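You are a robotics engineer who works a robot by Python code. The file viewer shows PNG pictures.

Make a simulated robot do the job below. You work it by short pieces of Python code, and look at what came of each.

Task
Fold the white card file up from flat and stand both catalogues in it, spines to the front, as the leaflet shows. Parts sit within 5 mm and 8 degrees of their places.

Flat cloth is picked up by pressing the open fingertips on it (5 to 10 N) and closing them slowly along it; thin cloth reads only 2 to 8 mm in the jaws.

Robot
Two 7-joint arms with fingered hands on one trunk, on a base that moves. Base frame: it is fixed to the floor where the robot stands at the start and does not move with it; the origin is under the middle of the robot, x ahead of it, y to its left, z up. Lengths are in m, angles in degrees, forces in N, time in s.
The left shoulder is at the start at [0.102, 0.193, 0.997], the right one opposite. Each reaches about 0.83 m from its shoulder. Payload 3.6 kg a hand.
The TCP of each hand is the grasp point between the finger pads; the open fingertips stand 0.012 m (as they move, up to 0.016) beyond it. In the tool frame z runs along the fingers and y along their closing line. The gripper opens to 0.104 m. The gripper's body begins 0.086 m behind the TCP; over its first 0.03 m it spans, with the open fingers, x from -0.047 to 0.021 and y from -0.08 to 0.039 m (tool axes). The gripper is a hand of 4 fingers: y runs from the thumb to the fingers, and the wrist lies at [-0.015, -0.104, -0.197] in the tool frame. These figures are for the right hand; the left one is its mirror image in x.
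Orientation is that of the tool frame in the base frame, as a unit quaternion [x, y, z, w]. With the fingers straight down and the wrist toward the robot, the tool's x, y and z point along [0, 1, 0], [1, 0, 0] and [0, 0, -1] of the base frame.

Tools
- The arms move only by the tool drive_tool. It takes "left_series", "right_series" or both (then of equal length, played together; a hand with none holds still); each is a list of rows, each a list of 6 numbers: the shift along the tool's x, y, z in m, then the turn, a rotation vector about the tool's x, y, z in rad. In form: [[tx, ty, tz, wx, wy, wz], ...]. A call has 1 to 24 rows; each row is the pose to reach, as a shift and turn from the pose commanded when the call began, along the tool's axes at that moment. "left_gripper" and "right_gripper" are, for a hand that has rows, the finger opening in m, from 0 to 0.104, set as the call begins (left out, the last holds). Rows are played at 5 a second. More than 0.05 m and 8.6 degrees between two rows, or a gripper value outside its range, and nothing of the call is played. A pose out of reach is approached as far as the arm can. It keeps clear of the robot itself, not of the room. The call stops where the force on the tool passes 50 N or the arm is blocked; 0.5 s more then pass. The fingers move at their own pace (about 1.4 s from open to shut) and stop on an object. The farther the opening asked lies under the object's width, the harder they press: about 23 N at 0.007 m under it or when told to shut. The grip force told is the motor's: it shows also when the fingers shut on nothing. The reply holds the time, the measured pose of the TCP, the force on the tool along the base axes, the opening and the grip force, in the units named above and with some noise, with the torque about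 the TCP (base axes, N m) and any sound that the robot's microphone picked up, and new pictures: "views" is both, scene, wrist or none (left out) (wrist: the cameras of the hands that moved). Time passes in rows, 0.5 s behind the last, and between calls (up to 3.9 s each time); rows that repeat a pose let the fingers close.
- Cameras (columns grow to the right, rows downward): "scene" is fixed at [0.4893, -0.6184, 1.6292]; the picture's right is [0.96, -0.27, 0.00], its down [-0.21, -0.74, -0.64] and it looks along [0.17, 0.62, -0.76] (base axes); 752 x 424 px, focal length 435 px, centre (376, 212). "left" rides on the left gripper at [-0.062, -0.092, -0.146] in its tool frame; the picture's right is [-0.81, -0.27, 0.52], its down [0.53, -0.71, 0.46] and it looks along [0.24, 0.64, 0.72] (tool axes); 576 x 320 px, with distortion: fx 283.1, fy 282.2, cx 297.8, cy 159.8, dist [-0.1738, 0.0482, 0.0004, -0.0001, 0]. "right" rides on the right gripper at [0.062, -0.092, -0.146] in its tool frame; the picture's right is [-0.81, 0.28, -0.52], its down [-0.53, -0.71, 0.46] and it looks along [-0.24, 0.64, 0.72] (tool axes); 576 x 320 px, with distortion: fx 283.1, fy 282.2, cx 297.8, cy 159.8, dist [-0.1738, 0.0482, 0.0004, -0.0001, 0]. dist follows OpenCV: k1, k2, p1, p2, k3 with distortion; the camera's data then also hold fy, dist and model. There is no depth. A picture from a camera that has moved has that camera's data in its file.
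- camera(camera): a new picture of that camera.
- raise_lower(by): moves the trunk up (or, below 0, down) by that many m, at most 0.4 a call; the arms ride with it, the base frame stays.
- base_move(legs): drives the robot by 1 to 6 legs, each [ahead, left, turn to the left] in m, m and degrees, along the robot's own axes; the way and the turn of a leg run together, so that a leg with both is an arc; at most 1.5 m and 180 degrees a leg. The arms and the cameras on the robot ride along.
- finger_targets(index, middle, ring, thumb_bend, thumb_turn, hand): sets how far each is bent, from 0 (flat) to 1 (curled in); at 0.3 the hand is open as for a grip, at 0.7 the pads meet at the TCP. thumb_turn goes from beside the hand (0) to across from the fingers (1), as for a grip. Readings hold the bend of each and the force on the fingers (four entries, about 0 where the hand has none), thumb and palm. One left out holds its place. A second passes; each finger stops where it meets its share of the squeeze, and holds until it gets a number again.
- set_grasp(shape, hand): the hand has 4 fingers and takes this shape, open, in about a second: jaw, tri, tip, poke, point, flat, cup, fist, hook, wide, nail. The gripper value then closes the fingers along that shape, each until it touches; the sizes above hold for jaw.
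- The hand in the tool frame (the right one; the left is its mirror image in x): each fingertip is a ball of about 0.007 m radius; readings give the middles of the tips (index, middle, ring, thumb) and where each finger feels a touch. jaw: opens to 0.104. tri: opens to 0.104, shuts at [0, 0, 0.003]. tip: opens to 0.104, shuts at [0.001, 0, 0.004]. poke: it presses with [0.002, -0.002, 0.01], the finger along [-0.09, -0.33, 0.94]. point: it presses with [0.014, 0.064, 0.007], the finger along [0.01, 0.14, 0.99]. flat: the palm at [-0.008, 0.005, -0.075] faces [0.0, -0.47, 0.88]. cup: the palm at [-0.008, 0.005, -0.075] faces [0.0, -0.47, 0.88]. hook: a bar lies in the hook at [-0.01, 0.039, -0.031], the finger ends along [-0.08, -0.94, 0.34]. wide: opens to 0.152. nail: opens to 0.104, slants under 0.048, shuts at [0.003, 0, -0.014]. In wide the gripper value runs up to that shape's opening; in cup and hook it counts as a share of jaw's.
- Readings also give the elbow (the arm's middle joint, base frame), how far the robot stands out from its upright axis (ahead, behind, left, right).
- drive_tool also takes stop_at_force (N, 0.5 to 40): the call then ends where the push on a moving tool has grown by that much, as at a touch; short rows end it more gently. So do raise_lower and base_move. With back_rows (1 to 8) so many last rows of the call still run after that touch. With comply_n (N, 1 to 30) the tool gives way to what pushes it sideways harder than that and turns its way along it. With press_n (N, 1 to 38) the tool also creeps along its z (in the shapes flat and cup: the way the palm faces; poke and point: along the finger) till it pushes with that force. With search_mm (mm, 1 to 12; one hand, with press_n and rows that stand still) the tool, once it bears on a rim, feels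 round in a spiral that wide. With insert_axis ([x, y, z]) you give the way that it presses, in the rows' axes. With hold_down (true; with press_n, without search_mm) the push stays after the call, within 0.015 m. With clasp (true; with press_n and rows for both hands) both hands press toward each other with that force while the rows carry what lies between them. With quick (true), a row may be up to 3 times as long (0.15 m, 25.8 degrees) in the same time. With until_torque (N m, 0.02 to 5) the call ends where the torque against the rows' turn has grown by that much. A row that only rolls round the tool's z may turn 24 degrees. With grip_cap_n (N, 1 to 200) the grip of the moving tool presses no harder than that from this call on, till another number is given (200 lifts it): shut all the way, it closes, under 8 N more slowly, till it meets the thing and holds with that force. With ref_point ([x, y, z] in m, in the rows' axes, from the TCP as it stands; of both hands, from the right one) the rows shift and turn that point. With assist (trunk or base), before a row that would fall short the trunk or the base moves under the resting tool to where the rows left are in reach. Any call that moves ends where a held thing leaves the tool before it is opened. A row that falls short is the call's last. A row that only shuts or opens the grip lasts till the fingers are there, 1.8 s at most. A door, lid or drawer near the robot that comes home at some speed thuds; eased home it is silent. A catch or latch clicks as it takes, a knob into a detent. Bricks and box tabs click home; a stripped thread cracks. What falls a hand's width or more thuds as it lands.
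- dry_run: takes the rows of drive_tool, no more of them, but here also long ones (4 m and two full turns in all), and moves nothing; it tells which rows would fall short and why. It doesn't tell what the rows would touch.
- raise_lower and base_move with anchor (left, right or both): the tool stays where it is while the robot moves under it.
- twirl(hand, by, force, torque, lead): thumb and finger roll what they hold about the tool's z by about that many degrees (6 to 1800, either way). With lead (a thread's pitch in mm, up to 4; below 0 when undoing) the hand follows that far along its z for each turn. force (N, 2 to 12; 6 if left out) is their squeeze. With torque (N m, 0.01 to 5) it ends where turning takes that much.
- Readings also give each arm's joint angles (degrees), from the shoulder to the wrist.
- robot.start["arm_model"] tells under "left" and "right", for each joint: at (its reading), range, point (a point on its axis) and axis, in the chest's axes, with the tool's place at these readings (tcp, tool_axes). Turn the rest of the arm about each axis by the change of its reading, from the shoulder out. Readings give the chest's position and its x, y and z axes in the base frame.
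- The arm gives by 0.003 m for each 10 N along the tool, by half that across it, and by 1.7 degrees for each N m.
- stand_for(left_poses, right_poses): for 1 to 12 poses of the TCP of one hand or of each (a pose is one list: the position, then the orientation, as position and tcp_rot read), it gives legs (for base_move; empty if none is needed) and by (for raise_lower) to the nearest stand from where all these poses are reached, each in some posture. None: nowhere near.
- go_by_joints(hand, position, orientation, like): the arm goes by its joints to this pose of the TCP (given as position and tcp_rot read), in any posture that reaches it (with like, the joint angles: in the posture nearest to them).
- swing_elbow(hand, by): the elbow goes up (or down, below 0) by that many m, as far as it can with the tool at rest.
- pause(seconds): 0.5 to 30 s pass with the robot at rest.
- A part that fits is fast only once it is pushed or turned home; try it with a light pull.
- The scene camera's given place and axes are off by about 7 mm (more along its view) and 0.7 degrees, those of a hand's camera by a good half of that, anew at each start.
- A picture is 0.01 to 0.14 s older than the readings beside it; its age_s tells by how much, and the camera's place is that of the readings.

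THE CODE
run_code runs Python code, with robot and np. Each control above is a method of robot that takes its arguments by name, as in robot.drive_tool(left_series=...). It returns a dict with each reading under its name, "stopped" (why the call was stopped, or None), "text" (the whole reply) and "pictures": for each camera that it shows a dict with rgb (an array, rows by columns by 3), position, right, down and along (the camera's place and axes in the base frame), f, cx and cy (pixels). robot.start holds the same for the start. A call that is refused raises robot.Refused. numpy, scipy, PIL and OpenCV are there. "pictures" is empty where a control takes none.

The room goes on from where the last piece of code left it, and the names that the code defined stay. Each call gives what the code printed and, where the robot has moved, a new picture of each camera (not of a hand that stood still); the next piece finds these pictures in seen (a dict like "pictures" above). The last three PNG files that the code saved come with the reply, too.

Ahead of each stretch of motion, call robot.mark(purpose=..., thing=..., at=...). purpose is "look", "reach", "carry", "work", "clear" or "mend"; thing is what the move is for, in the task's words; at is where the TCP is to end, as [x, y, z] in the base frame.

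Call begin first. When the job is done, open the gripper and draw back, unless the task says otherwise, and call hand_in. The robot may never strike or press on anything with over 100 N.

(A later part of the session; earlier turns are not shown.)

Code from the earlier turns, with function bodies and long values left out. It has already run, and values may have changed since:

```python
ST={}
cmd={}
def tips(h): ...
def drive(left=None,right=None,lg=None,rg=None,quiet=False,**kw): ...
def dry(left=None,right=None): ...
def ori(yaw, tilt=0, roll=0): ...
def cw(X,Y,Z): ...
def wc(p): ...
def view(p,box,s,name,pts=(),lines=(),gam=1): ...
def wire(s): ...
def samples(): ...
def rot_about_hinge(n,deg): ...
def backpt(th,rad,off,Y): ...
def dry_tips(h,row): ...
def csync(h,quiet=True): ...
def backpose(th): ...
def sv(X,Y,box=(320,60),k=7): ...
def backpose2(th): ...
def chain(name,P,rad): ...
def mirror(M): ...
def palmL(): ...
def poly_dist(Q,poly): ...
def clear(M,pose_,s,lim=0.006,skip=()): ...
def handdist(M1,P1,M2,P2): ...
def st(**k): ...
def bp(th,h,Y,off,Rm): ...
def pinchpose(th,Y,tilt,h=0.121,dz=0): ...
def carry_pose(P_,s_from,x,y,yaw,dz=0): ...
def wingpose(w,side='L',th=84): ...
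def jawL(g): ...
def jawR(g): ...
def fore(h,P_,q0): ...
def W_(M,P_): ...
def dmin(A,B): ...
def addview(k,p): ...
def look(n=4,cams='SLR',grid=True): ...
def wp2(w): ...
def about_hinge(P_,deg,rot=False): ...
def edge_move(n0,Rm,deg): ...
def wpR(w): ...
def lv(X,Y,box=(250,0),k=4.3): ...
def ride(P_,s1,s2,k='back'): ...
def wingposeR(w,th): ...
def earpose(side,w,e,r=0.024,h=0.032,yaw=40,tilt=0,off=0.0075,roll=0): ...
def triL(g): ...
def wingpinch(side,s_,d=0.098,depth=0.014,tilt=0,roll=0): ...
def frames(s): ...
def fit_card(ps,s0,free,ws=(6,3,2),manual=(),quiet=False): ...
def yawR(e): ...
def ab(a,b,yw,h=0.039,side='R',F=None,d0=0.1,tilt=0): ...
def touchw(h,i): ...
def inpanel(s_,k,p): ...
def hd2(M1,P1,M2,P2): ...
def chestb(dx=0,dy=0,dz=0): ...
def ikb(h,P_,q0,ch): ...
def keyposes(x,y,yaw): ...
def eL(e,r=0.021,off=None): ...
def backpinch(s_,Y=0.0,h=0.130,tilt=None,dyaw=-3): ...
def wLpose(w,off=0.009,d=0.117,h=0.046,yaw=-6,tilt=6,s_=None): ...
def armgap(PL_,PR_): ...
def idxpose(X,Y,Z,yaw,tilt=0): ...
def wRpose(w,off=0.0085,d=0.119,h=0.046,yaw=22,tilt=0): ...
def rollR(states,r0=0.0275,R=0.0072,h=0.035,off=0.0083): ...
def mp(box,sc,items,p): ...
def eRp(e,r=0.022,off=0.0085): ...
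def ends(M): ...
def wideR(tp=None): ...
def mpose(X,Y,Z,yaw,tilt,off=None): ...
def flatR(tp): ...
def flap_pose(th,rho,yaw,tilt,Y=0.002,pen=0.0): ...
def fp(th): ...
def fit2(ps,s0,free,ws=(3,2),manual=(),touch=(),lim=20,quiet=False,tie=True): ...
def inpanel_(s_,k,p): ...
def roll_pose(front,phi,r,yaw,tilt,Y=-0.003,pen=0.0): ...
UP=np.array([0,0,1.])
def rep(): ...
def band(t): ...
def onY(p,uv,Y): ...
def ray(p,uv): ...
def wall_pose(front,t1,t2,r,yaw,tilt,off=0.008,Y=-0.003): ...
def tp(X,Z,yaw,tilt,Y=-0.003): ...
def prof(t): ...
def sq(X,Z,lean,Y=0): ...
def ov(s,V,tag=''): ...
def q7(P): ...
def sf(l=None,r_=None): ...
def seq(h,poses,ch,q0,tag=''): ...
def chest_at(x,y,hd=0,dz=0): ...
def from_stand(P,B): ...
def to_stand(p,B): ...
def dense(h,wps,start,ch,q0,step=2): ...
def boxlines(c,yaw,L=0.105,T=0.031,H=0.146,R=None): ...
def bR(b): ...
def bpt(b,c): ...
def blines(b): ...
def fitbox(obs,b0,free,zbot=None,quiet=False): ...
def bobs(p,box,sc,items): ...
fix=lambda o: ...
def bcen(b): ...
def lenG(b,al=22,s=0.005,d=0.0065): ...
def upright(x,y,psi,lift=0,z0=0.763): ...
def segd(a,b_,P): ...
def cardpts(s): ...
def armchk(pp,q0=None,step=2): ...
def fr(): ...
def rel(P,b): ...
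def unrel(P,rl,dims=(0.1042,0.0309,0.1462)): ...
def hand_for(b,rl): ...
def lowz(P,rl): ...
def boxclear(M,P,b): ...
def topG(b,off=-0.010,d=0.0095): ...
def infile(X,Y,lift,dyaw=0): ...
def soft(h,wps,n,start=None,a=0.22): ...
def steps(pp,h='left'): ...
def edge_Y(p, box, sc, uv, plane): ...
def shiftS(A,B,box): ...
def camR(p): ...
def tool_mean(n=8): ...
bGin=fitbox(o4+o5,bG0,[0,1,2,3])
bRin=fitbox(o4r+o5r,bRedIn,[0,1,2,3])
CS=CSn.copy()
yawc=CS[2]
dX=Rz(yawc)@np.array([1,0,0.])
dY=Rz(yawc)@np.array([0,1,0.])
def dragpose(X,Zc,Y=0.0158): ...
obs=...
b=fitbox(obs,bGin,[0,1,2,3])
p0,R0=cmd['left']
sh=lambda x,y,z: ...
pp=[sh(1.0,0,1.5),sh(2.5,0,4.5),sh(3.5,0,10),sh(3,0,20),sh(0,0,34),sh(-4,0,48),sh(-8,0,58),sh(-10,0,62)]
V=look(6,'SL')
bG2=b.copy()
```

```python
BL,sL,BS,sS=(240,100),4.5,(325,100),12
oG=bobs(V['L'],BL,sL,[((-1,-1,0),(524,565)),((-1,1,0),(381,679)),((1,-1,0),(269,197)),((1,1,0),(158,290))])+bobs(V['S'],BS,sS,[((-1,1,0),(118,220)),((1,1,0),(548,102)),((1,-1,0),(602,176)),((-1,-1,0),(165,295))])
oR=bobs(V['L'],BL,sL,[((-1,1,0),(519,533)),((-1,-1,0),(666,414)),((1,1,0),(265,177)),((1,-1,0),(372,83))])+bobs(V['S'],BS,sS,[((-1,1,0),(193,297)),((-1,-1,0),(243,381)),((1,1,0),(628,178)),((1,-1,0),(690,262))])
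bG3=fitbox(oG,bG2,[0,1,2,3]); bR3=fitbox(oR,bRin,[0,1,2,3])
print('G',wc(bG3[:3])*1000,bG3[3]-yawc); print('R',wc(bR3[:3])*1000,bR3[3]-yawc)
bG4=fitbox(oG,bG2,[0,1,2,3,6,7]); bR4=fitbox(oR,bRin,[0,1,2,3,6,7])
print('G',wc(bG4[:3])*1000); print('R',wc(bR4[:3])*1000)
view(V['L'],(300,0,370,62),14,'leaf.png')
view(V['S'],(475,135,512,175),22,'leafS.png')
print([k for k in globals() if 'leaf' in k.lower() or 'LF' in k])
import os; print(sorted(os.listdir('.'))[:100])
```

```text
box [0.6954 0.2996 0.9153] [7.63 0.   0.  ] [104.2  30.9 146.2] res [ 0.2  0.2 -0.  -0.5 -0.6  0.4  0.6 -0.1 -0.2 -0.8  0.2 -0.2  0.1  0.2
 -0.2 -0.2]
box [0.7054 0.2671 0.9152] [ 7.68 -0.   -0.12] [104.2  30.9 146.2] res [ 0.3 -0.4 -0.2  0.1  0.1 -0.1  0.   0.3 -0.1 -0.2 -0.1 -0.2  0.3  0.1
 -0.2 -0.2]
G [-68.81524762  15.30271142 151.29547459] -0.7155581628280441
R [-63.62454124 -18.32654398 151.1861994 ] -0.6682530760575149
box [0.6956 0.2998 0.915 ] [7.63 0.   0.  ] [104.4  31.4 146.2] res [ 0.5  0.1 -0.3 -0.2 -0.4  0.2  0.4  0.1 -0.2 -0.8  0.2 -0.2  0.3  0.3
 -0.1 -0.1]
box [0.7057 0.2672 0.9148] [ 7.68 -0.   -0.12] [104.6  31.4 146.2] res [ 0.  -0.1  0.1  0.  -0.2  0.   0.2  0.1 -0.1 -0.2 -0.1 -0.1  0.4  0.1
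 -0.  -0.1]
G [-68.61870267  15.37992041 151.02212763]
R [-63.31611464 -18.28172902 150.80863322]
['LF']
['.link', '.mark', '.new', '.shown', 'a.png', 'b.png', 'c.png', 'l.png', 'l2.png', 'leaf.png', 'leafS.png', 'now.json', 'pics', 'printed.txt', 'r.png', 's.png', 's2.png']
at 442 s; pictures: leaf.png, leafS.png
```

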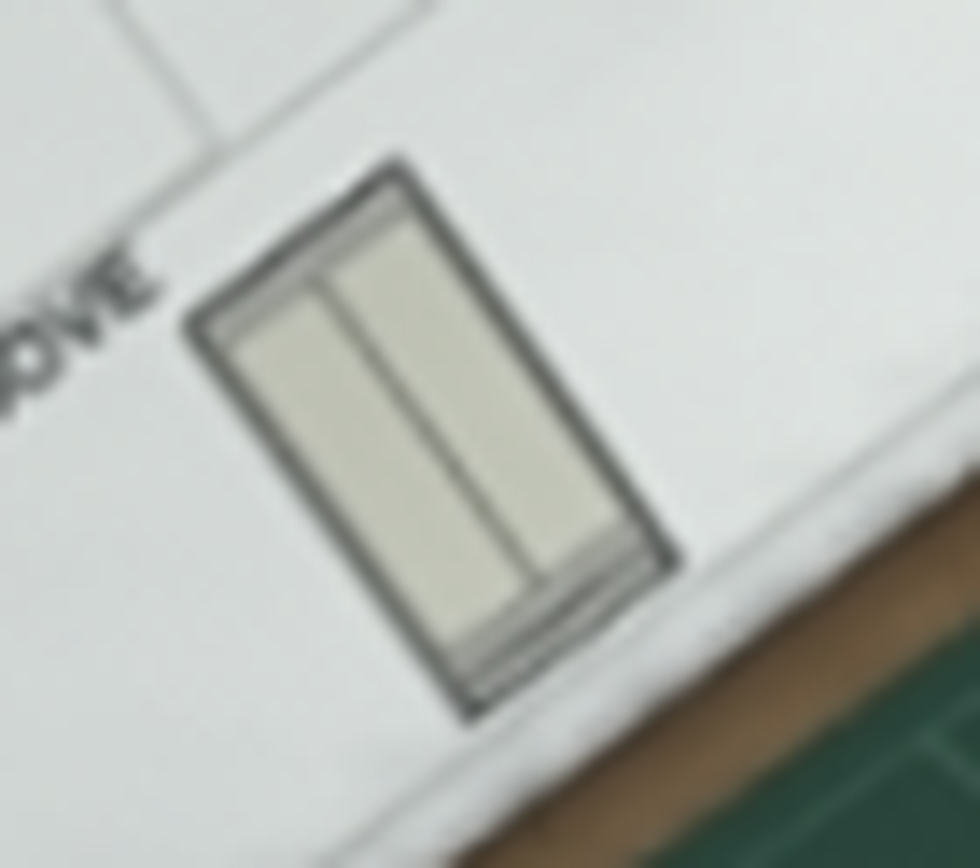

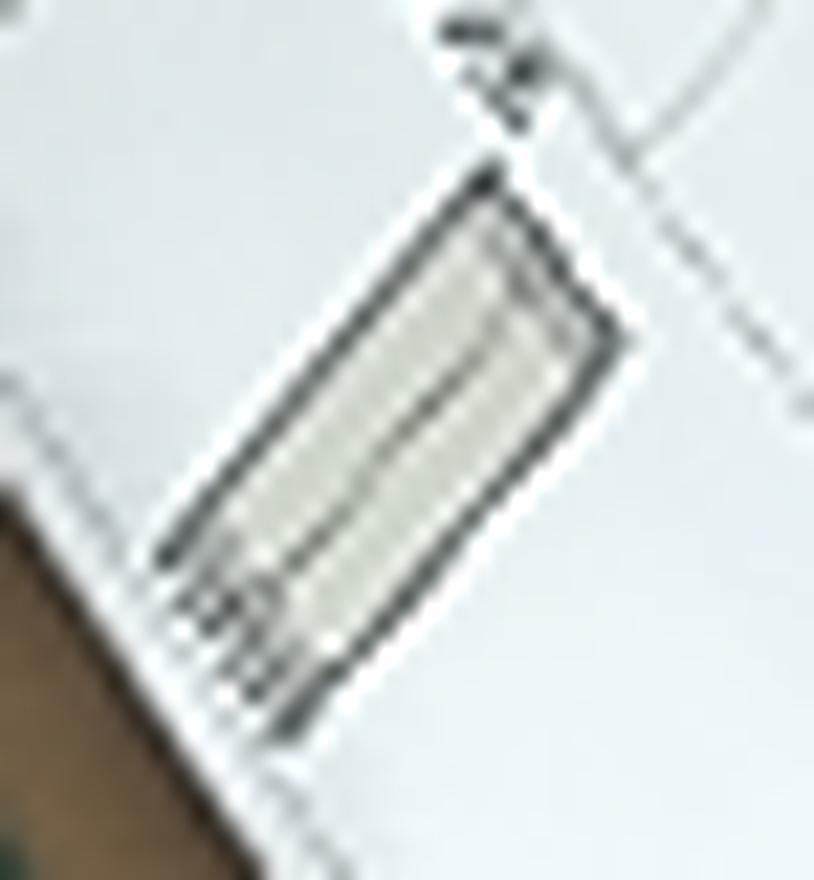

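```python
tth=np.array([-0.0003,-0.0478,0.0031])
def thp(X,Y,Z,R): return (cw(X,Y,Z)-R@tth,R)
for dy,tl in ((-20,-18),(-25,-18),(-30,-18),(-35,-20)):
    Rp=ori(yawc+dy,tl); P=thp(-0.124,0.0153,0.108,Rp)
    print(dy,tl,'tips',[np.round(wc(P[0]+Rp@np.array(t))*1000).tolist() for t in ST['left_fingertips']])
    pp=soft('left',[thp(-0.150,0.018,0.14,Rp),thp(-0.136,0.0153,0.108,Rp),P],14)
    armchk(pp,step=13)
```

```text
-20 -18 tips [[-8.0, -38.0, 175.0], [3.0, -19.0, 165.0], [-96.0, 32.0, 176.0], [-124.0, 15.0, 108.0]]
0 [0.647 0.299 0.965] [ 99. 115. -64. 126.  82. -55.  32.] 0.0 elb [0.27 0.42 1.17] wr [0.54 0.32 1.16] file-forearm 0.308 reach 0.324
13 [0.684 0.283 0.89 ] [109. 113. -95. 126.  51. -23.  40.] 0.0 elb [0.27 0.43 1.13] wr [0.53 0.33 1.05] file-forearm 0.229 reach 0.326
-25 -18 tips [[-13.0, -48.0, 175.0], [-0.0, -30.0, 165.0], [-95.0, 30.0, 176.0], [-124.0, 15.0, 108.0]]
0 [0.647 0.299 0.965] [ 99. 115. -64. 126.  82. -55.  32.] 0.0 elb [0.27 0.42 1.17] wr [0.54 0.32 1.16] file-forearm 0.308 reach 0.324
13 [0.684 0.279 0.89 ] [106. 113. -92. 124.  63. -18.  26.] 0.0 elb [0.27 0.43 1.14] wr [0.53 0.34 1.05] file-forearm 0.227 reach 0.335
-30 -18 tips [[-19.0, -58.0, 175.0], [-5.0, -41.0, 165.0], [-94.0, 27.0, 176.0], [-124.0, 15.0, 108.0]]
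0 [0.647 0.299 0.965] [ 99. 115. -64. 126.  82. -55.  32.] 0.0 elb [0.27 0.42 1.16] wr [0.54 0.32 1.16] file-forearm 0.308 reach 0.324
13 [0.682 0.275 0.89 ] [103. 113. -91. 122.  82. -16.   5.] 0.0 elb [0.28 0.43 1.14] wr [0.54 0.35 1.05] file-forearm 0.225 reach 0.345
-35 -20 tips [[-28.0, -65.0, 180.0], [-12.0, -50.0, 170.0], [-95.0, 26.0, 177.0], [-124.0, 15.0, 108.0]]
0 [0.647 0.299 0.965] [ 99. 115. -64. 126.  82. -55.  31.] 0.0 elb [0.27 0.42 1.16] wr [0.54 0.32 1.16] file-forearm 0.307 reach 0.324
13 [0.68  0.272 0.891] [112. 113. -97. 120. 103. -17. -20.] 0.0 elb [0.27 0.43 1.12] wr [0.54 0.36 1.04] file-forearm 0.224 reach 0.353
at 442 s; pictures: none, as the robot has not moved
```

```python
Rp=ori(yawc-15,-18)
M=[m for m in triL(0.08) if not m[0].startswith(('index','middle'))]
M+=chain('middle',[(.011,.035,-.065),(.011,.066,-.042),(.011,.084,-.024),(.0106,.095,-.009)],[.009,.008,.0075,.007])+chain('index',[(-.011,.035,-.065),(-.011,.064,-.044),(-.011,.081,-.032),(-.0112,.094,-.0216)],[.009,.008,.0075,.007])
print(set(m[0][:6] for m in M))
ppA=soft('left',[thp(-0.150,0.020,0.150,ori(yawc-13,-11)),thp(-0.140,0.016,0.114,Rp),thp(-0.1305,0.0153,0.108,Rp)],12)
print(steps(ppA)); armchk(ppA,step=3); dry(left=ppA)
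for P in ppA+[thp(-0.123,0.0153,0.108,Rp)]:
    nt=[m for m in M if not m[0].startswith('thumb')]
    print(np.round(wc(P[0]+P[1]@tth)*1000), boxclear(M,P,bG3), boxclear(nt,P,bG3), boxclear(M,P,bR3))
print([np.round(wc(bpt(bG3,(-1,s,0)))*1000,1) for s in(-1,1)])
```

```text
{'palm0', 'index0', 'mid2', 'th2', 'mid1', 'th0', 'ring0', 'palm1', 'idx2', 'ring1', 'middle', 'index1', 'idx1', 'ring2', 'index2', 'mid0', 'th1', 'idx0'}
(np.float64(0.0101), np.float64(2.2))
0 [0.647 0.299 0.963] [ 99. 115. -64. 126.  82. -55.  32.] 0.0 elb [0.27 0.42 1.16] wr [0.54 0.32 1.16] file-forearm 0.306 reach 0.324
3 [0.654 0.293 0.946] [ 99. 116. -71. 129.  73. -45.  36.] 0.0 elb [0.27 0.42 1.16] wr [0.53 0.32 1.13] file-forearm 0.291 reach 0.311
6 [0.662 0.288 0.921] [102. 117. -81. 131.  59. -35.  43.] 0.0 elb [0.26 0.43 1.16] wr [0.52 0.32 1.09] file-forearm 0.27 reach 0.303
9 [0.67  0.285 0.894] [109. 116. -95. 131.  41. -27.  53.] 0.0 elb [0.26 0.43 1.13] wr [0.51 0.32 1.05] file-forearm 0.245 reach 0.305
11 [0.679 0.286 0.89 ] [109. 114. -95. 129.  40. -27.  53.] 0.0 elb [0.27 0.43 1.13] wr [0.52 0.32 1.05] file-forearm 0.236 reach 0.312
every row is in reach
left fingertips at the last pose, as now bent (base frame): [[0.759, 0.265, 0.94], [0.766, 0.286, 0.929], [0.657, 0.313, 0.941], [0.634, 0.291, 0.872]]
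[-163.   30.  196.] ('mid2', 37) ('mid2', 37) ('idx2', 39)
[-162.   28.  191.] ('mid2', 35) ('mid2', 35) ('idx2', 36)
[-160.   26.  183.] ('mid2', 30) ('mid2', 30) ('idx2', 31)
[-157.   24.  174.] ('mid2', 24) ('mid2', 24) ('idx2', 25)
[-154.   22.  164.] ('mid2', 18) ('mid2', 18) ('idx2', 19)
[-151.   21.  155.] ('mid2', 12) ('mid2', 12) ('idx2', 13)
[-149.   19.  144.] ('mid2', 5) ('mid2', 5) ('idx2', 6)
[-146.   18.  133.] ('mid2', -3) ('mid2', -3) ('idx2', -2)
[-143.   16.  121.] ('mid2', -11) ('mid2', -11) ('idx2', -10)
[-139.   16.  113.] ('mid2', -11) ('mid2', -11) ('idx2', -17)
[-133.   15.  109.] ('mid2', -11) ('mid2', -11) ('idx2', -17)
[-131.   15.  108.] ('mid2', -11) ('mid2', -11) ('idx2', -17)
[-123.   15.  108.] ('mid2', -11) ('mid2', -11) ('idx2', -17)
[array([-121.1,    0.5,  151.3]), array([-120.7,   31.4,  151.3])]
at 442 s; pictures: scene
```

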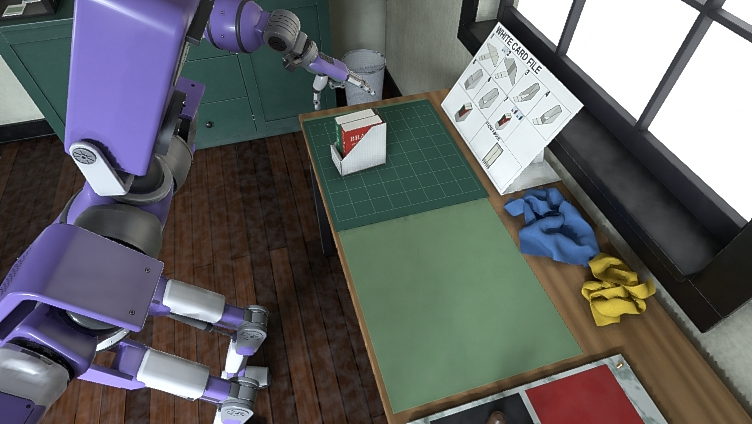

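```python
M=[m for m in M if not (m[0].startswith('idx') or (m[0].startswith('mid') and not m[0].startswith('middle')))]
nt=[m for m in M if not m[0].startswith('th')]
for P in ppA+[thp(-0.123,0.0153,0.108,Rp)]:
    print(np.round(wc(P[0]+P[1]@tth)*1000), boxclear(M,P,bG3), boxclear(nt,P,bG3), boxclear(M,P,bR3))
print([(m[0],np.round(m[1],3).tolist(),round(m[2],4)) for m in M if m[0].startswith('th')][::2])
```

```text
[-163.   30.  196.] ('middle2', 51) ('middle2', 51) ('middle2', 54)
[-162.   28.  191.] ('middle2', 49) ('middle2', 49) ('middle2', 52)
[-160.   26.  183.] ('th2', 43) ('middle2', 46) ('middle2', 48)
[-157.   24.  174.] ('th2', 36) ('middle2', 42) ('middle2', 43)
[-154.   22.  164.] ('th2', 29) ('middle2', 38) ('middle2', 38)
[-151.   21.  155.] ('th2', 23) ('middle2', 33) ('middle2', 33)
[-149.   19.  144.] ('th2', 20) ('middle2', 28) ('middle2', 28)
[-146.   18.  133.] ('th2', 18) ('middle2', 22) ('middle2', 22)
[-143.   16.  121.] ('ring2', 14) ('ring2', 14) ('middle2', 15)
[-139.   16.  113.] ('ring2', 7) ('ring2', 7) ('middle2', 10)
[-133.   15.  109.] ('ring2', 3) ('ring2', 3) ('middle2', 9)
[-131.   15.  108.] ('ring2', 2) ('ring2', 2) ('middle2', 10)
[-123.   15.  108.] ('th2', -5) ('ring2', 2) ('th2', 12)
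[('th0', [-0.002, -0.032, -0.092], np.float64(0.018)), ('th0', [-0.002, -0.036, -0.082], np.float64(0.0165)), ('th0', [-0.001, -0.04, -0.072], np.float64(0.015)), ('th0', [-0.0, -0.045, -0.061], np.float64(0.0135)), ('th1', [0.0, -0.049, -0.051], np.float64(0.012)), ('th1', [0.0, -0.051, -0.041], np.float64(0.0107)), ('th1', [0.0, -0.052, -0.031], np.float64(0.0093)), ('th2', [0.0, -0.054, -0.021], np.float64(0.008)), ('th2', [0.0, -0.05, -0.009], np.float64(0.0075)), ('th2', [0.0, -0.047, 0.002], np.float64(0.007))]
at 442 s; pictures: none, as the robot has not moved
```

```python
for dy,tl,Z in ((-18,-24,0.112),(-22,-28,0.112),(-25,-30,0.110),(-25,-32,0.112)):
    Rp=ori(yawc+dy,tl); P=thp(-0.123,0.0153,Z,Rp)
    print(dy,tl,Z,boxclear(nt,P,bG3),boxclear(nt,P,bR3),boxclear([m for m in M if m[0] in('th0','th1')],P,bG3))
    ppA=soft('left',[thp(-0.148,0.020,0.150,ori(yawc+dy*0.8,tl*0.6)),thp(-0.139,0.016,Z+0.006,Rp),thp(-0.1305,0.0153,Z,Rp)],12)
    armchk(ppA,step=4)
```

```text
-18 -24 0.112 ('ring2', 9) ('middle2', 25) ('th1', 9)
0 [0.648 0.299 0.963] [ 99. 115. -64. 126.  81. -55.  32.] 0.0 elb [0.27 0.42 1.16] wr [0.54 0.32 1.16] file-forearm 0.306 reach 0.324
4 [0.658 0.291 0.939] [101. 118. -75. 130.  67. -39.  38.] 0.0 elb [0.26 0.42 1.16] wr [0.52 0.32 1.11] file-forearm 0.284 reach 0.305
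8 [0.665 0.284 0.912] [111. 119. -95. 132.  43. -24.  48.] 0.0 elb [0.24 0.42 1.13] wr [0.5  0.32 1.06] file-forearm 0.26 reach 0.298
11 [0.676 0.284 0.898] [ 118.  118. -103.  130.   36.  -21.   51.] 0.0 elb [0.24 0.43 1.11] wr [0.51 0.33 1.04] file-forearm 0.241 reach 0.309
-22 -28 0.112 ('ring2', 11) ('ring1', 30) ('th1', 10)
0 [0.648 0.299 0.963] [ 99. 115. -64. 126.  82. -55.  32.] 0.0 elb [0.27 0.42 1.16] wr [0.54 0.32 1.16] file-forearm 0.306 reach 0.324
4 [0.657 0.289 0.942] [101. 119. -76. 130.  69. -36.  35.] 0.0 elb [0.25 0.42 1.16] wr [0.52 0.32 1.11] file-forearm 0.286 reach 0.305
8 [0.663 0.282 0.916] [114. 121. -98. 131.  47. -18.  41.] 0.0 elb [0.23 0.42 1.13] wr [0.49 0.33 1.05] file-forearm 0.261 reach 0.302
11 [0.674 0.281 0.901] [ 122.  120. -108.  128.   40.  -14.   42.] 0.0 elb [0.23 0.42 1.1 ] wr [0.5  0.34 1.03] file-forearm 0.241 reach 0.315
-25 -30 0.11 ('ring2', 10) ('ring1', 28) ('th1', 11)
0 [0.648 0.299 0.964] [ 99. 115. -64. 126.  82. -55.  32.] 0.0 elb [0.27 0.42 1.16] wr [0.54 0.32 1.16] file-forearm 0.307 reach 0.324
4 [0.657 0.288 0.943] [102. 119. -77. 130.  71. -34.  32.] 0.0 elb [0.25 0.42 1.16] wr [0.52 0.32 1.11] file-forearm 0.287 reach 0.306
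8 [0.662 0.28  0.917] [113. 122. -99. 130.  52. -14.  34.] 0.0 elb [0.23 0.42 1.13] wr [0.49 0.34 1.05] file-forearm 0.26 reach 0.306
11 [0.673 0.28  0.901] [ 122.  121. -109.  127.   46.   -9.   34.] 0.0 elb [0.23 0.42 1.1 ] wr [0.5  0.35 1.02] file-forearm 0.238 reach 0.321
-25 -32 0.112 ('ring2', 13) ('ring1', 31) ('th1', 11)
0 [0.648 0.299 0.964] [ 99. 115. -64. 126.  82. -54.  32.] 0.0 elb [0.27 0.42 1.17] wr [0.54 0.32 1.16] file-forearm 0.307 reach 0.323
4 [0.657 0.288 0.943] [102. 120. -77. 131.  70. -33.  32.] 0.0 elb [0.25 0.42 1.16] wr [0.51 0.33 1.11] file-forearm 0.288 reach 0.304
8 [0.661 0.28  0.919] [ 115.  123. -100.  130.   50.  -13.   35.] 0.0 elb [0.22 0.42 1.12] wr [0.49 0.34 1.05] file-forearm 0.262 reach 0.305
11 [0.672 0.28  0.904] [ 124.  122. -111.  127.   45.   -8.   33.] 0.0 elb [0.22 0.42 1.1 ] wr [0.49 0.35 1.02] file-forearm 0.239 reach 0.32
at 442 s; pictures: none, as the robot has not moved
```

```python
Rp=ori(yawc-22,-25); Z=0.112
ppA=soft('left',[thp(-0.148,0.020,0.150,ori(yawc-18,-15)),thp(-0.139,0.016,Z+0.006,Rp),thp(-0.1305,0.0153,Z,Rp)],10)
print(steps(ppA))
robot.mark(purpose='mend',thing='green catalogue',at=[float(x) for x in ppA[-1][0]])
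r=drive(left=ppA)
fr(); print([np.round(wc(t)*1000,1) for t in tips('left')])
V=look(4,'SL')
view(V['L'],(200,60,460,320),3.5,'l.png',pts=tips('left'),lines=blines(bG3)+blines(bR3))
view(V['S'],(300,70,410,180),8,'s.png',pts=tips('left'),lines=blines(bG3))
```

```text
(np.float64(0.0092), np.float64(3.9))
t 444.9 stopped None []
left [0.6744, 0.2797, 0.8978] F [-0.5, 0.5, 0.6] gap 0.1295 grip 0.3 ff [0.0, 0.0, 0.0, 0.2, 0.0, 0.0] q [114.9, 118.2, -102.1, 128.2, 41.0, -15.7, 44.3] elb [0.2431, 0.427, 1.116]
  err mm [-0.9 -1.4 -1.2] deg 0.2
["left joints allow a turn about the tool's z of: [10.0, -130.0]", 'stops so far: 1, the hardest at 50 N']
bend [0.02, 0.08, 0.95, 0.45, 0.98] tips [[-0.0112, 0.0941, -0.0216], [0.0107, 0.0955, -0.0094], [0.0252, -0.0073, -0.0554], [-0.0003, -0.0478, 0.0031]] 
 ff [0.0, 0.0, 0.0, 0.2, 0.0, 0.0] touch [None, [0.0121, 0.0898, -0.0104], None, None] 
 F [-0.5, 0.5, 0.6] [3.48, 0.81, 6.29] T [0.0, -0.01, 0.03] grip 0.3 gap 0.1295 pos [0.6744, 0.2797, 0.8978]
[array([-26.1, -40.5, 193. ]), array([-11.9, -22.6, 182.6]), array([-110.8,   33.1,  181. ]), array([-131.5,   14.2,  110.8])]
at 445 s; pictures: scene, left, l.png, s.png
```

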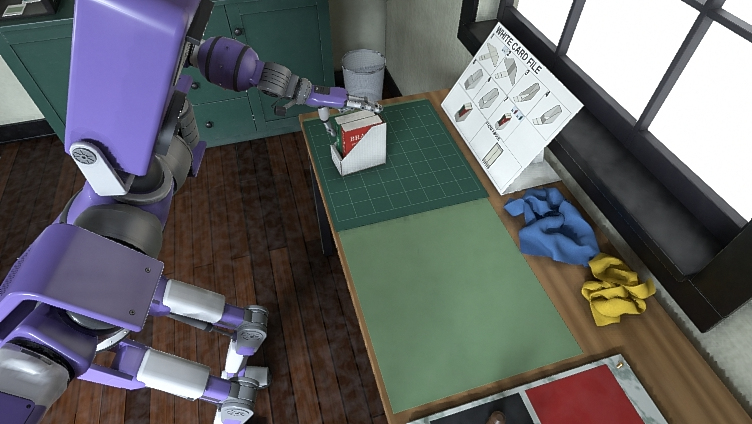

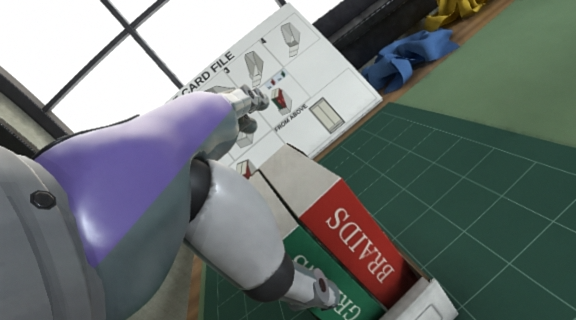

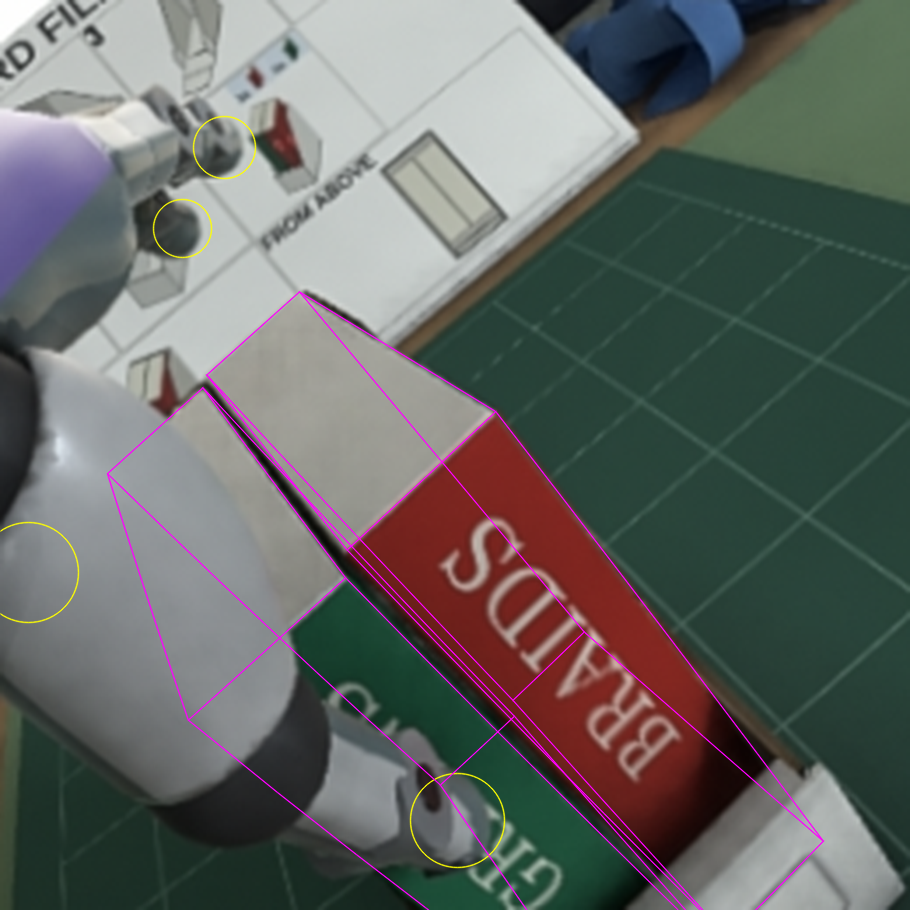

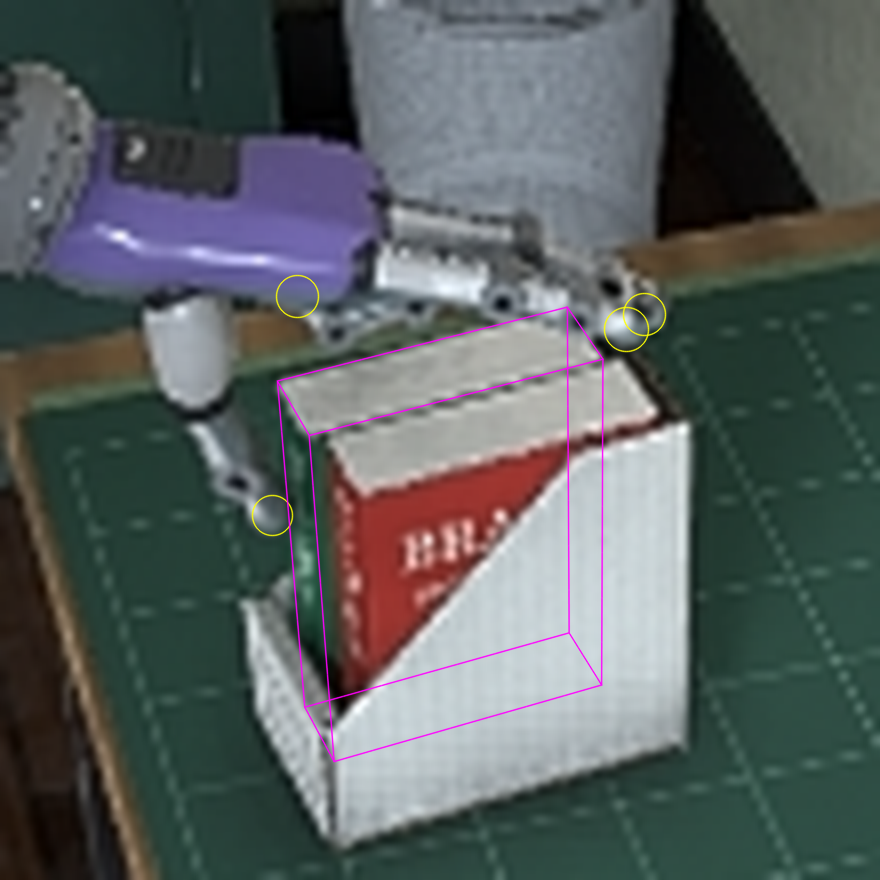

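```python
p0,R0=cmd['left']
sh=lambda x,y,z:(p0+(dX*x+dY*y+UP*z)*1e-3,R0)
pp=[sh(1.3,0.3,-0.2),sh(3,0.6,-0.5),sh(4.6,0.9,-0.9),sh(6,1,-1.3),sh(7,1,-1.6),sh(7.5,1,-1.8)]
robot.mark(purpose='mend',thing='green catalogue',at=[float(x) for x in pp[-1][0]])
r=drive(left=pp)
fr(); print([np.round(wc(t)*1000,1) for t in tips('left')], None if touchw('left',3) is None else wc(touchw('left',3))*1000)
V=look(6,'SL')
view(V['L'],(240,130,400,290),6,'l.png',lines=blines(bG3)+blines(bR3))
view(V['L'],(240,130,400,290),6,'l2.png',gam=0.7)
view(V['S'],(325,100,395,180),12,'s.png',gam=0.8)
```

```text
t 446.5 stopped None []
left [0.6806, 0.2825, 0.8964] F [-1.1, 0.1, 0.1] gap 0.1312 grip 1.2 ff [0.1, 0.0, 0.0, 0.0, 1.5, 0.1] q [114.7, 116.8, -101.9, 126.6, 41.2, -15.5, 44.4] elb [0.2499, 0.427, 1.1191]
  err mm [-1.9 -0.6 -0.8] deg 0.3
["left joints allow a turn about the tool's z of: [10.0, -130.0]", 'stops so far: 1, the hardest at 50 N']
bend [0.02, 0.08, 0.95, 0.45, 0.97] tips [[-0.0112, 0.0941, -0.0216], [0.0107, 0.0955, -0.0094], [0.0252, -0.0073, -0.0554], [-0.0011, -0.0491, 0.0026]] 
 ff [0.1, 0.0, 0.0, 0.0, 1.5, 0.1] touch [None, None, None, [0.0018, -0.0437, 0.0058]] 
 F [-1.1, 0.1, 0.1] [3.48, 0.81, 6.29] T [0.03, 0.06, 0.03] grip 1.2 gap 0.1312 pos [0.6806, 0.2825, 0.8964]
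[array([-19.3, -38.5, 191.5]), array([ -5.2, -20.5, 181. ]), array([-104.3,   34.9,  179.7]), array([-126.7,   15.7,  109.4])] [-119.79173475   16.08413156  108.77927866]
at 447 s; pictures: scene, left, l.png, l2.png, s.png
```

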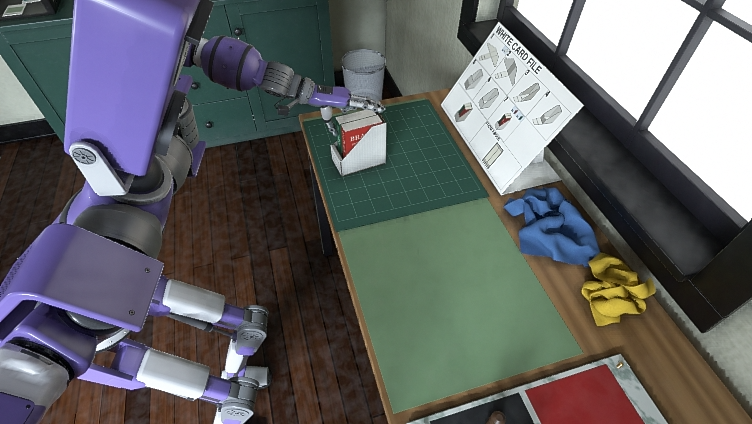

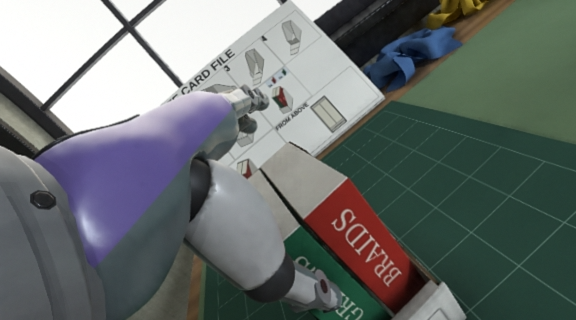

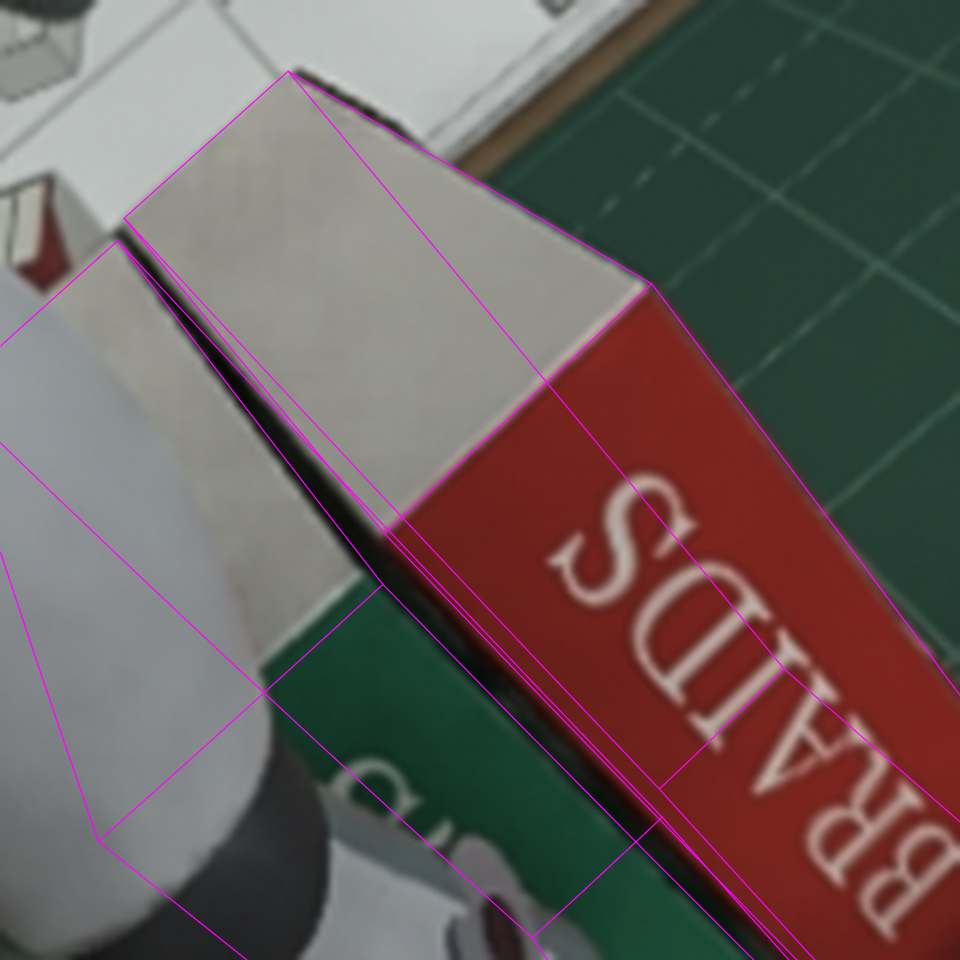

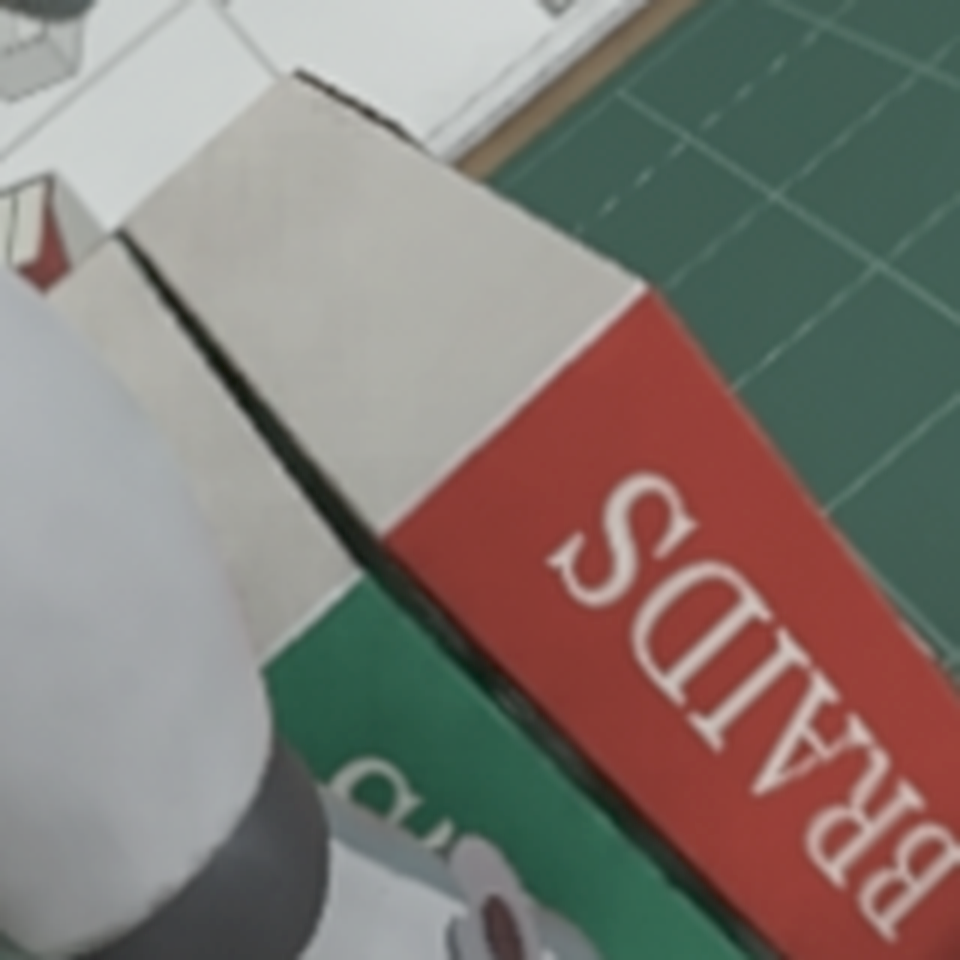

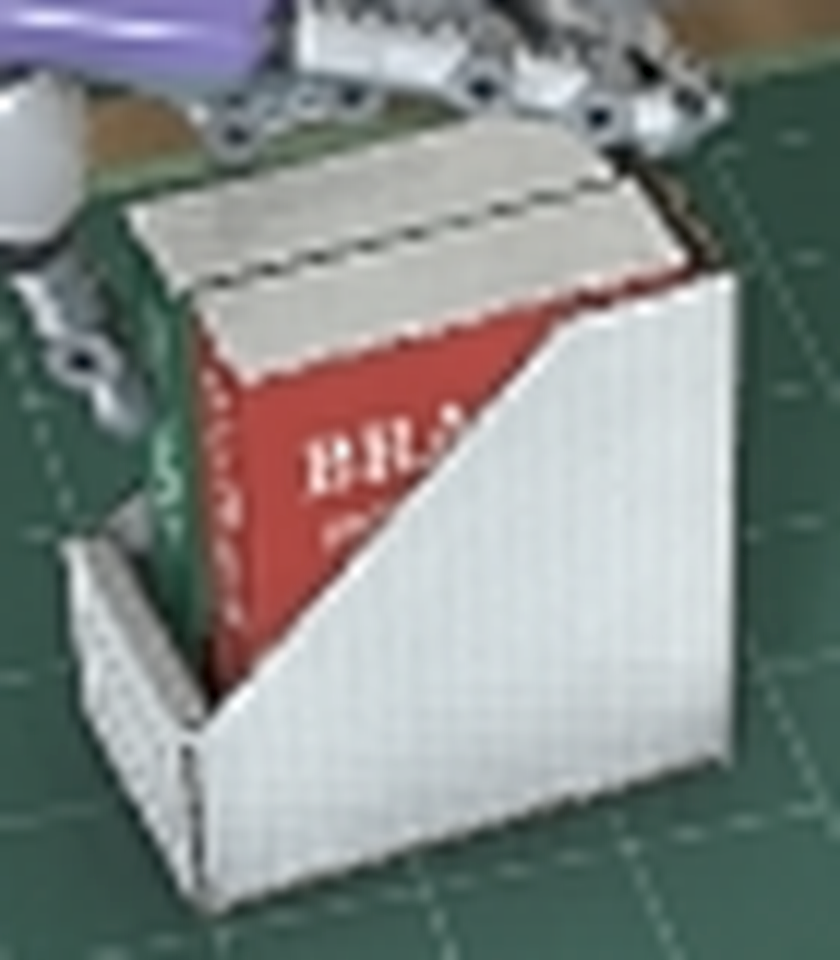

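```python
oG=bobs(V['L'],(240,130),6,[((-1,-1,0),(362,574)),((1,-1,0),(114,233))])+bobs(V['S'],BS,sS,[((-1,1,0),(128,213)),((1,-1,0),(617,172)),((-1,-1,0),(177,293))])
oR=bobs(V['L'],(240,130),6,[((-1,1,0),(381,539)),((-1,-1,0),(648,287)),((1,-1,0),(290,73))])+bobs(V['S'],BS,sS,[((-1,1,0),(193,297)),((-1,-1,0),(243,381)),((1,1,0),(628,178)),((1,-1,0),(690,262))])
bG5=fitbox(oG,bG3,[0,1,2,3]); bR5=fitbox(oR,bR3,[0,1,2,3])
g=wc(bG5[:3])*1000; rr=wc(bR5[:3])*1000
print('G',g,'R',rr)
d=float(np.clip(rr[0]-g[0],0,4)); print(d)
p0,R0=cmd['left']
sh=lambda x,y,z:(p0+(dX*x+dY*y+UP*z)*1e-3,R0)
pp=[sh(d*s,0,-0.3*d*s) for s in (0.2,0.5,0.8,1.0)]
robot.mark(purpose='mend',thing='green catalogue',at=[float(x) for x in pp[-1][0]])
r=drive(left=pp)
fr(); print([np.round(wc(t)*1000,1) for t in tips('left')], None if touchw('left',3) is None else wc(touchw('left',3))*1000)
V=look(6,'SL')
view(V['L'],(240,130,400,290),6,'l2.png',gam=0.7)
view(V['S'],(325,100,395,180),12,'s.png',gam=0.8)
```

```text
box [0.6987 0.3004 0.9152] [7.1 0.  0. ] [104.2  30.9 146.2] res [ 0.1 -0.   0.   0.1  0.1 -0.6  0.   0.3 -0.1 -0.5]
box [0.7057 0.2674 0.9148] [ 7.46 -0.   -0.12] [104.2  30.9 146.2] res [ 0.1 -0.2  0.1  0.3 -0.2 -0.1 -0.  -0.3 -0.1 -0.2  0.4  0.2 -0.2 -0.1]
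G [-65.43776576  15.54869361 151.17902197] R [-63.3138006  -18.1146904  150.80386873]
2.1239651546835034
t 447.7 stopped None []
left [0.6833, 0.2836, 0.896] F [-1.2, -0.1, -0.7] gap 0.1313 grip 0.9 ff [0.0, 0.0, 0.1, 0.0, 1.7, 0.0] q [114.7, 116.5, -101.8, 126.3, 41.3, -15.5, 44.4] elb [0.2529, 0.426, 1.1192]
  err mm [-1.3  0.1 -0.6] deg 0.3
["left joints allow a turn about the tool's z of: [10.0, -130.0]", 'stops so far: 1, the hardest at 50 N']
bend [0.02, 0.08, 0.95, 0.45, 0.97] tips [[-0.0112, 0.0941, -0.0216], [0.0107, 0.0955, -0.0094], [0.0252, -0.0073, -0.0554], [-0.0011, -0.0491, 0.0026]] 
 ff [0.0, 0.0, 0.1, 0.0, 1.7, 0.0] touch [None, None, None, [0.002, -0.0445, 0.0051]] 
 F [-1.2, -0.1, -0.7] [3.48, 0.81, 6.29] T [0.02, 0.09, 0.03] grip 0.9 gap 0.1313 pos [0.6833, 0.2836, 0.896]
[array([-16.5, -37.8, 191.1]), array([ -2.4, -19.8, 180.6]), array([-101.5,   35.6,  179.3]), array([-123.8,   16.4,  109. ])] [-117.83290876   17.34531381  108.6791958 ]
at 448 s; pictures: scene, l2.png, s.png
```

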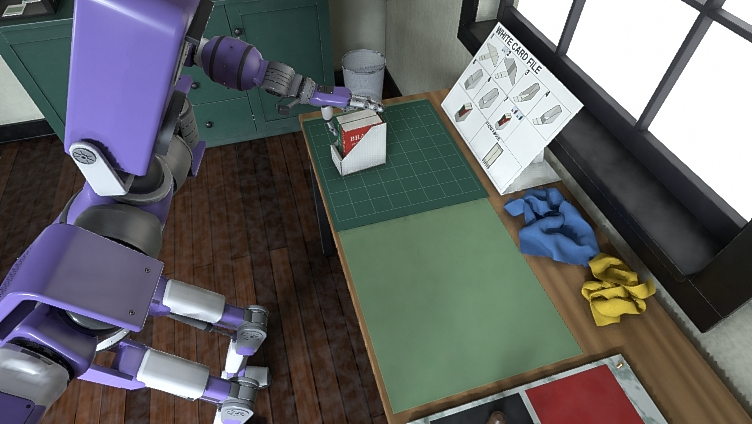

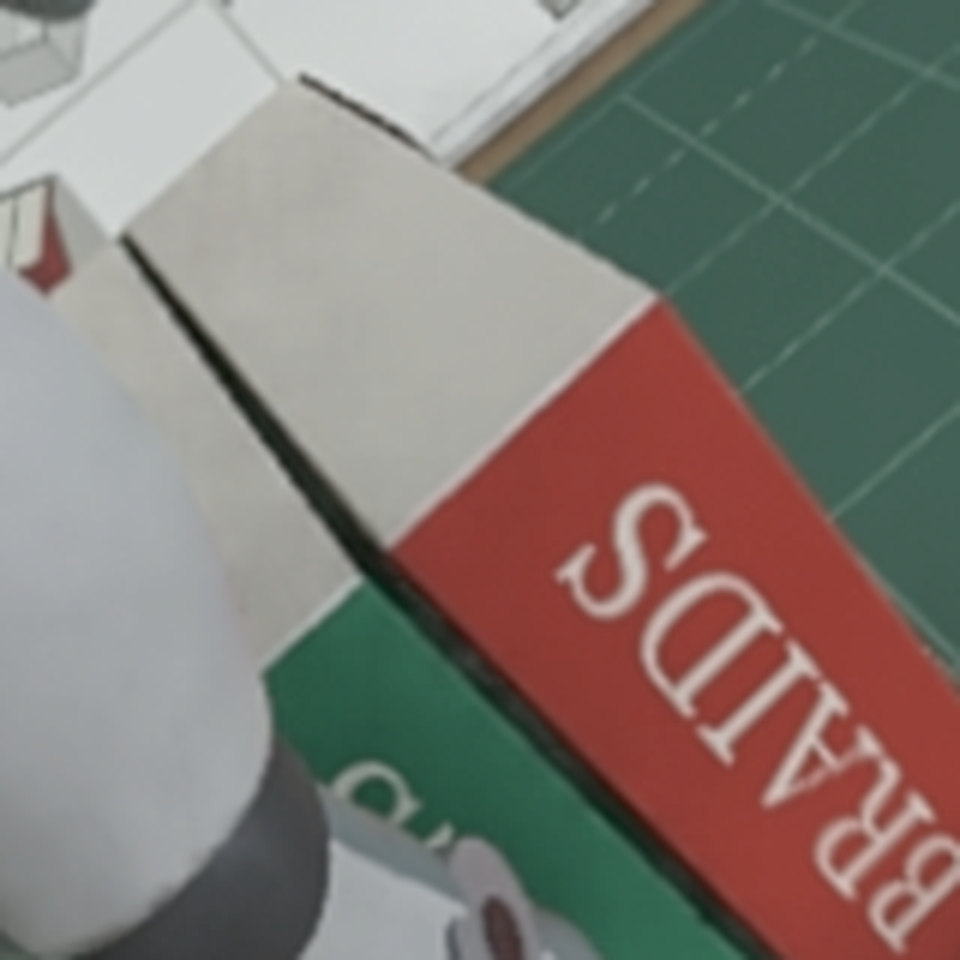

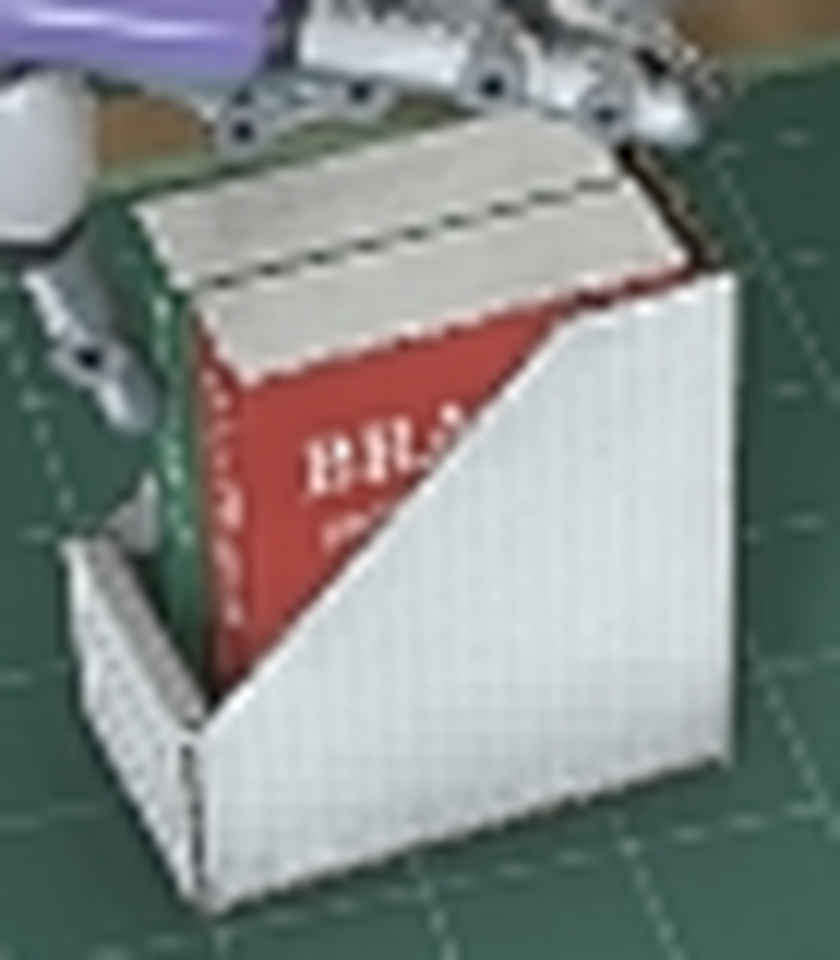

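```python
p0,R0=cmd['left']
t0=wc(p0+R0@tth); print(t0)
R1=ori(yawc-24,-16); R2=ori(yawc-24,-4)
pp=soft('left',[thp(t0[0]-0.010,t0[1]+0.002,t0[2]+0.004,R0),thp(-0.150,0.030,0.155,R1),thp(-0.160,0.050,0.215,R2)],9,a=0.3)
print(steps(pp)); armchk(pp,step=3)
for P in pp: print(np.round(wc(P[0]+P[1]@tth)*1000), boxclear(M,P,bG5), boxclear(nt,P,bG5), boxclear(M,P,bR5))
robot.mark(purpose='clear',thing='green catalogue',at=[float(x) for x in pp[-1][0]])
r=drive(left=pp)
V=look(6,'SL')
view(V['L'],(280,100,490,310),4.5,'l.png',lines=wire(CS))
view(V['L'],(280,100,490,310),4.5,'l2.png',gam=0.7)
view(V['S'],(325,100,395,180),12,'s.png',gam=0.8)
```

```text
[-0.12087603  0.0163      0.10956281]
(np.float64(0.0166), np.float64(3.7))
0 [0.681 0.284 0.898] [ 114.  117. -102.  127.   41.  -15.   44.] 0.0 elb [0.25 0.43 1.12] wr [0.51 0.34 1.03] file-forearm 0.235 reach 0.322
3 [0.658 0.289 0.929] [ 90. 122. -77. 128.  74. -15.  23.] 0.0 elb [0.25 0.42 1.19] wr [0.51 0.35 1.09] file-forearm 0.274 reach 0.316
6 [0.647 0.303 0.973] [ 91. 122. -63. 123. 100. -37.   5.] 0.0 elb [0.25 0.42 1.2 ] wr [0.53 0.35 1.16] file-forearm 0.313 reach 0.337
8 [0.646 0.308 0.985] [ 90. 121. -59. 121. 103. -43.   3.] 0.0 elb [0.25 0.42 1.2 ] wr [0.54 0.35 1.17] file-forearm 0.323 reach 0.347
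[-125.   17.  111.] ('th2', 0) ('ring2', 9) ('th2', 14)
[-133.   19.  116.] ('th2', 8) ('ring2', 13) ('th2', 21)
[-142.   23.  130.] ('th2', 17) ('ring2', 26) ('th2', 29)
[-148.   28.  148.] ('th2', 23) ('ring2', 42) ('th2', 37)
[-153.   33.  166.] ('th2', 31) ('middle2', 54) ('th2', 46)
[-157.   39.  184.] ('th2', 45) ('middle2', 63) ('th2', 60)
[-159.   45.  201.] ('th2', 60) ('middle2', 71) ('middle2', 72)
[-160.   49.  211.] ('th2', 69) ('middle2', 77) ('middle2', 77)
[-160.   50.  215.] ('th2', 72) ('middle2', 79) ('middle2', 79)
t 449.8 stopped None []
left [0.6439, 0.3061, 0.9848] F [-0.9, -0.6, 0.0] gap 0.13 grip 0.1 ff [0.1, 0.1, 0.0, 0.0, 0.0, 0.0] q [76.5, 126.0, -53.6, 121.5, 110.6, -33.6, -0.8] elb [0.2568, 0.4002, 1.2415]
  err mm [-2.  -2.1 -0.6] deg 0.2
["left joints allow a turn about the tool's z of: [110.0, -10.0]", 'stops so far: 1, the hardest at 50 N']
at 450 s; pictures: scene, left, l.png, l2.png, s.png
```

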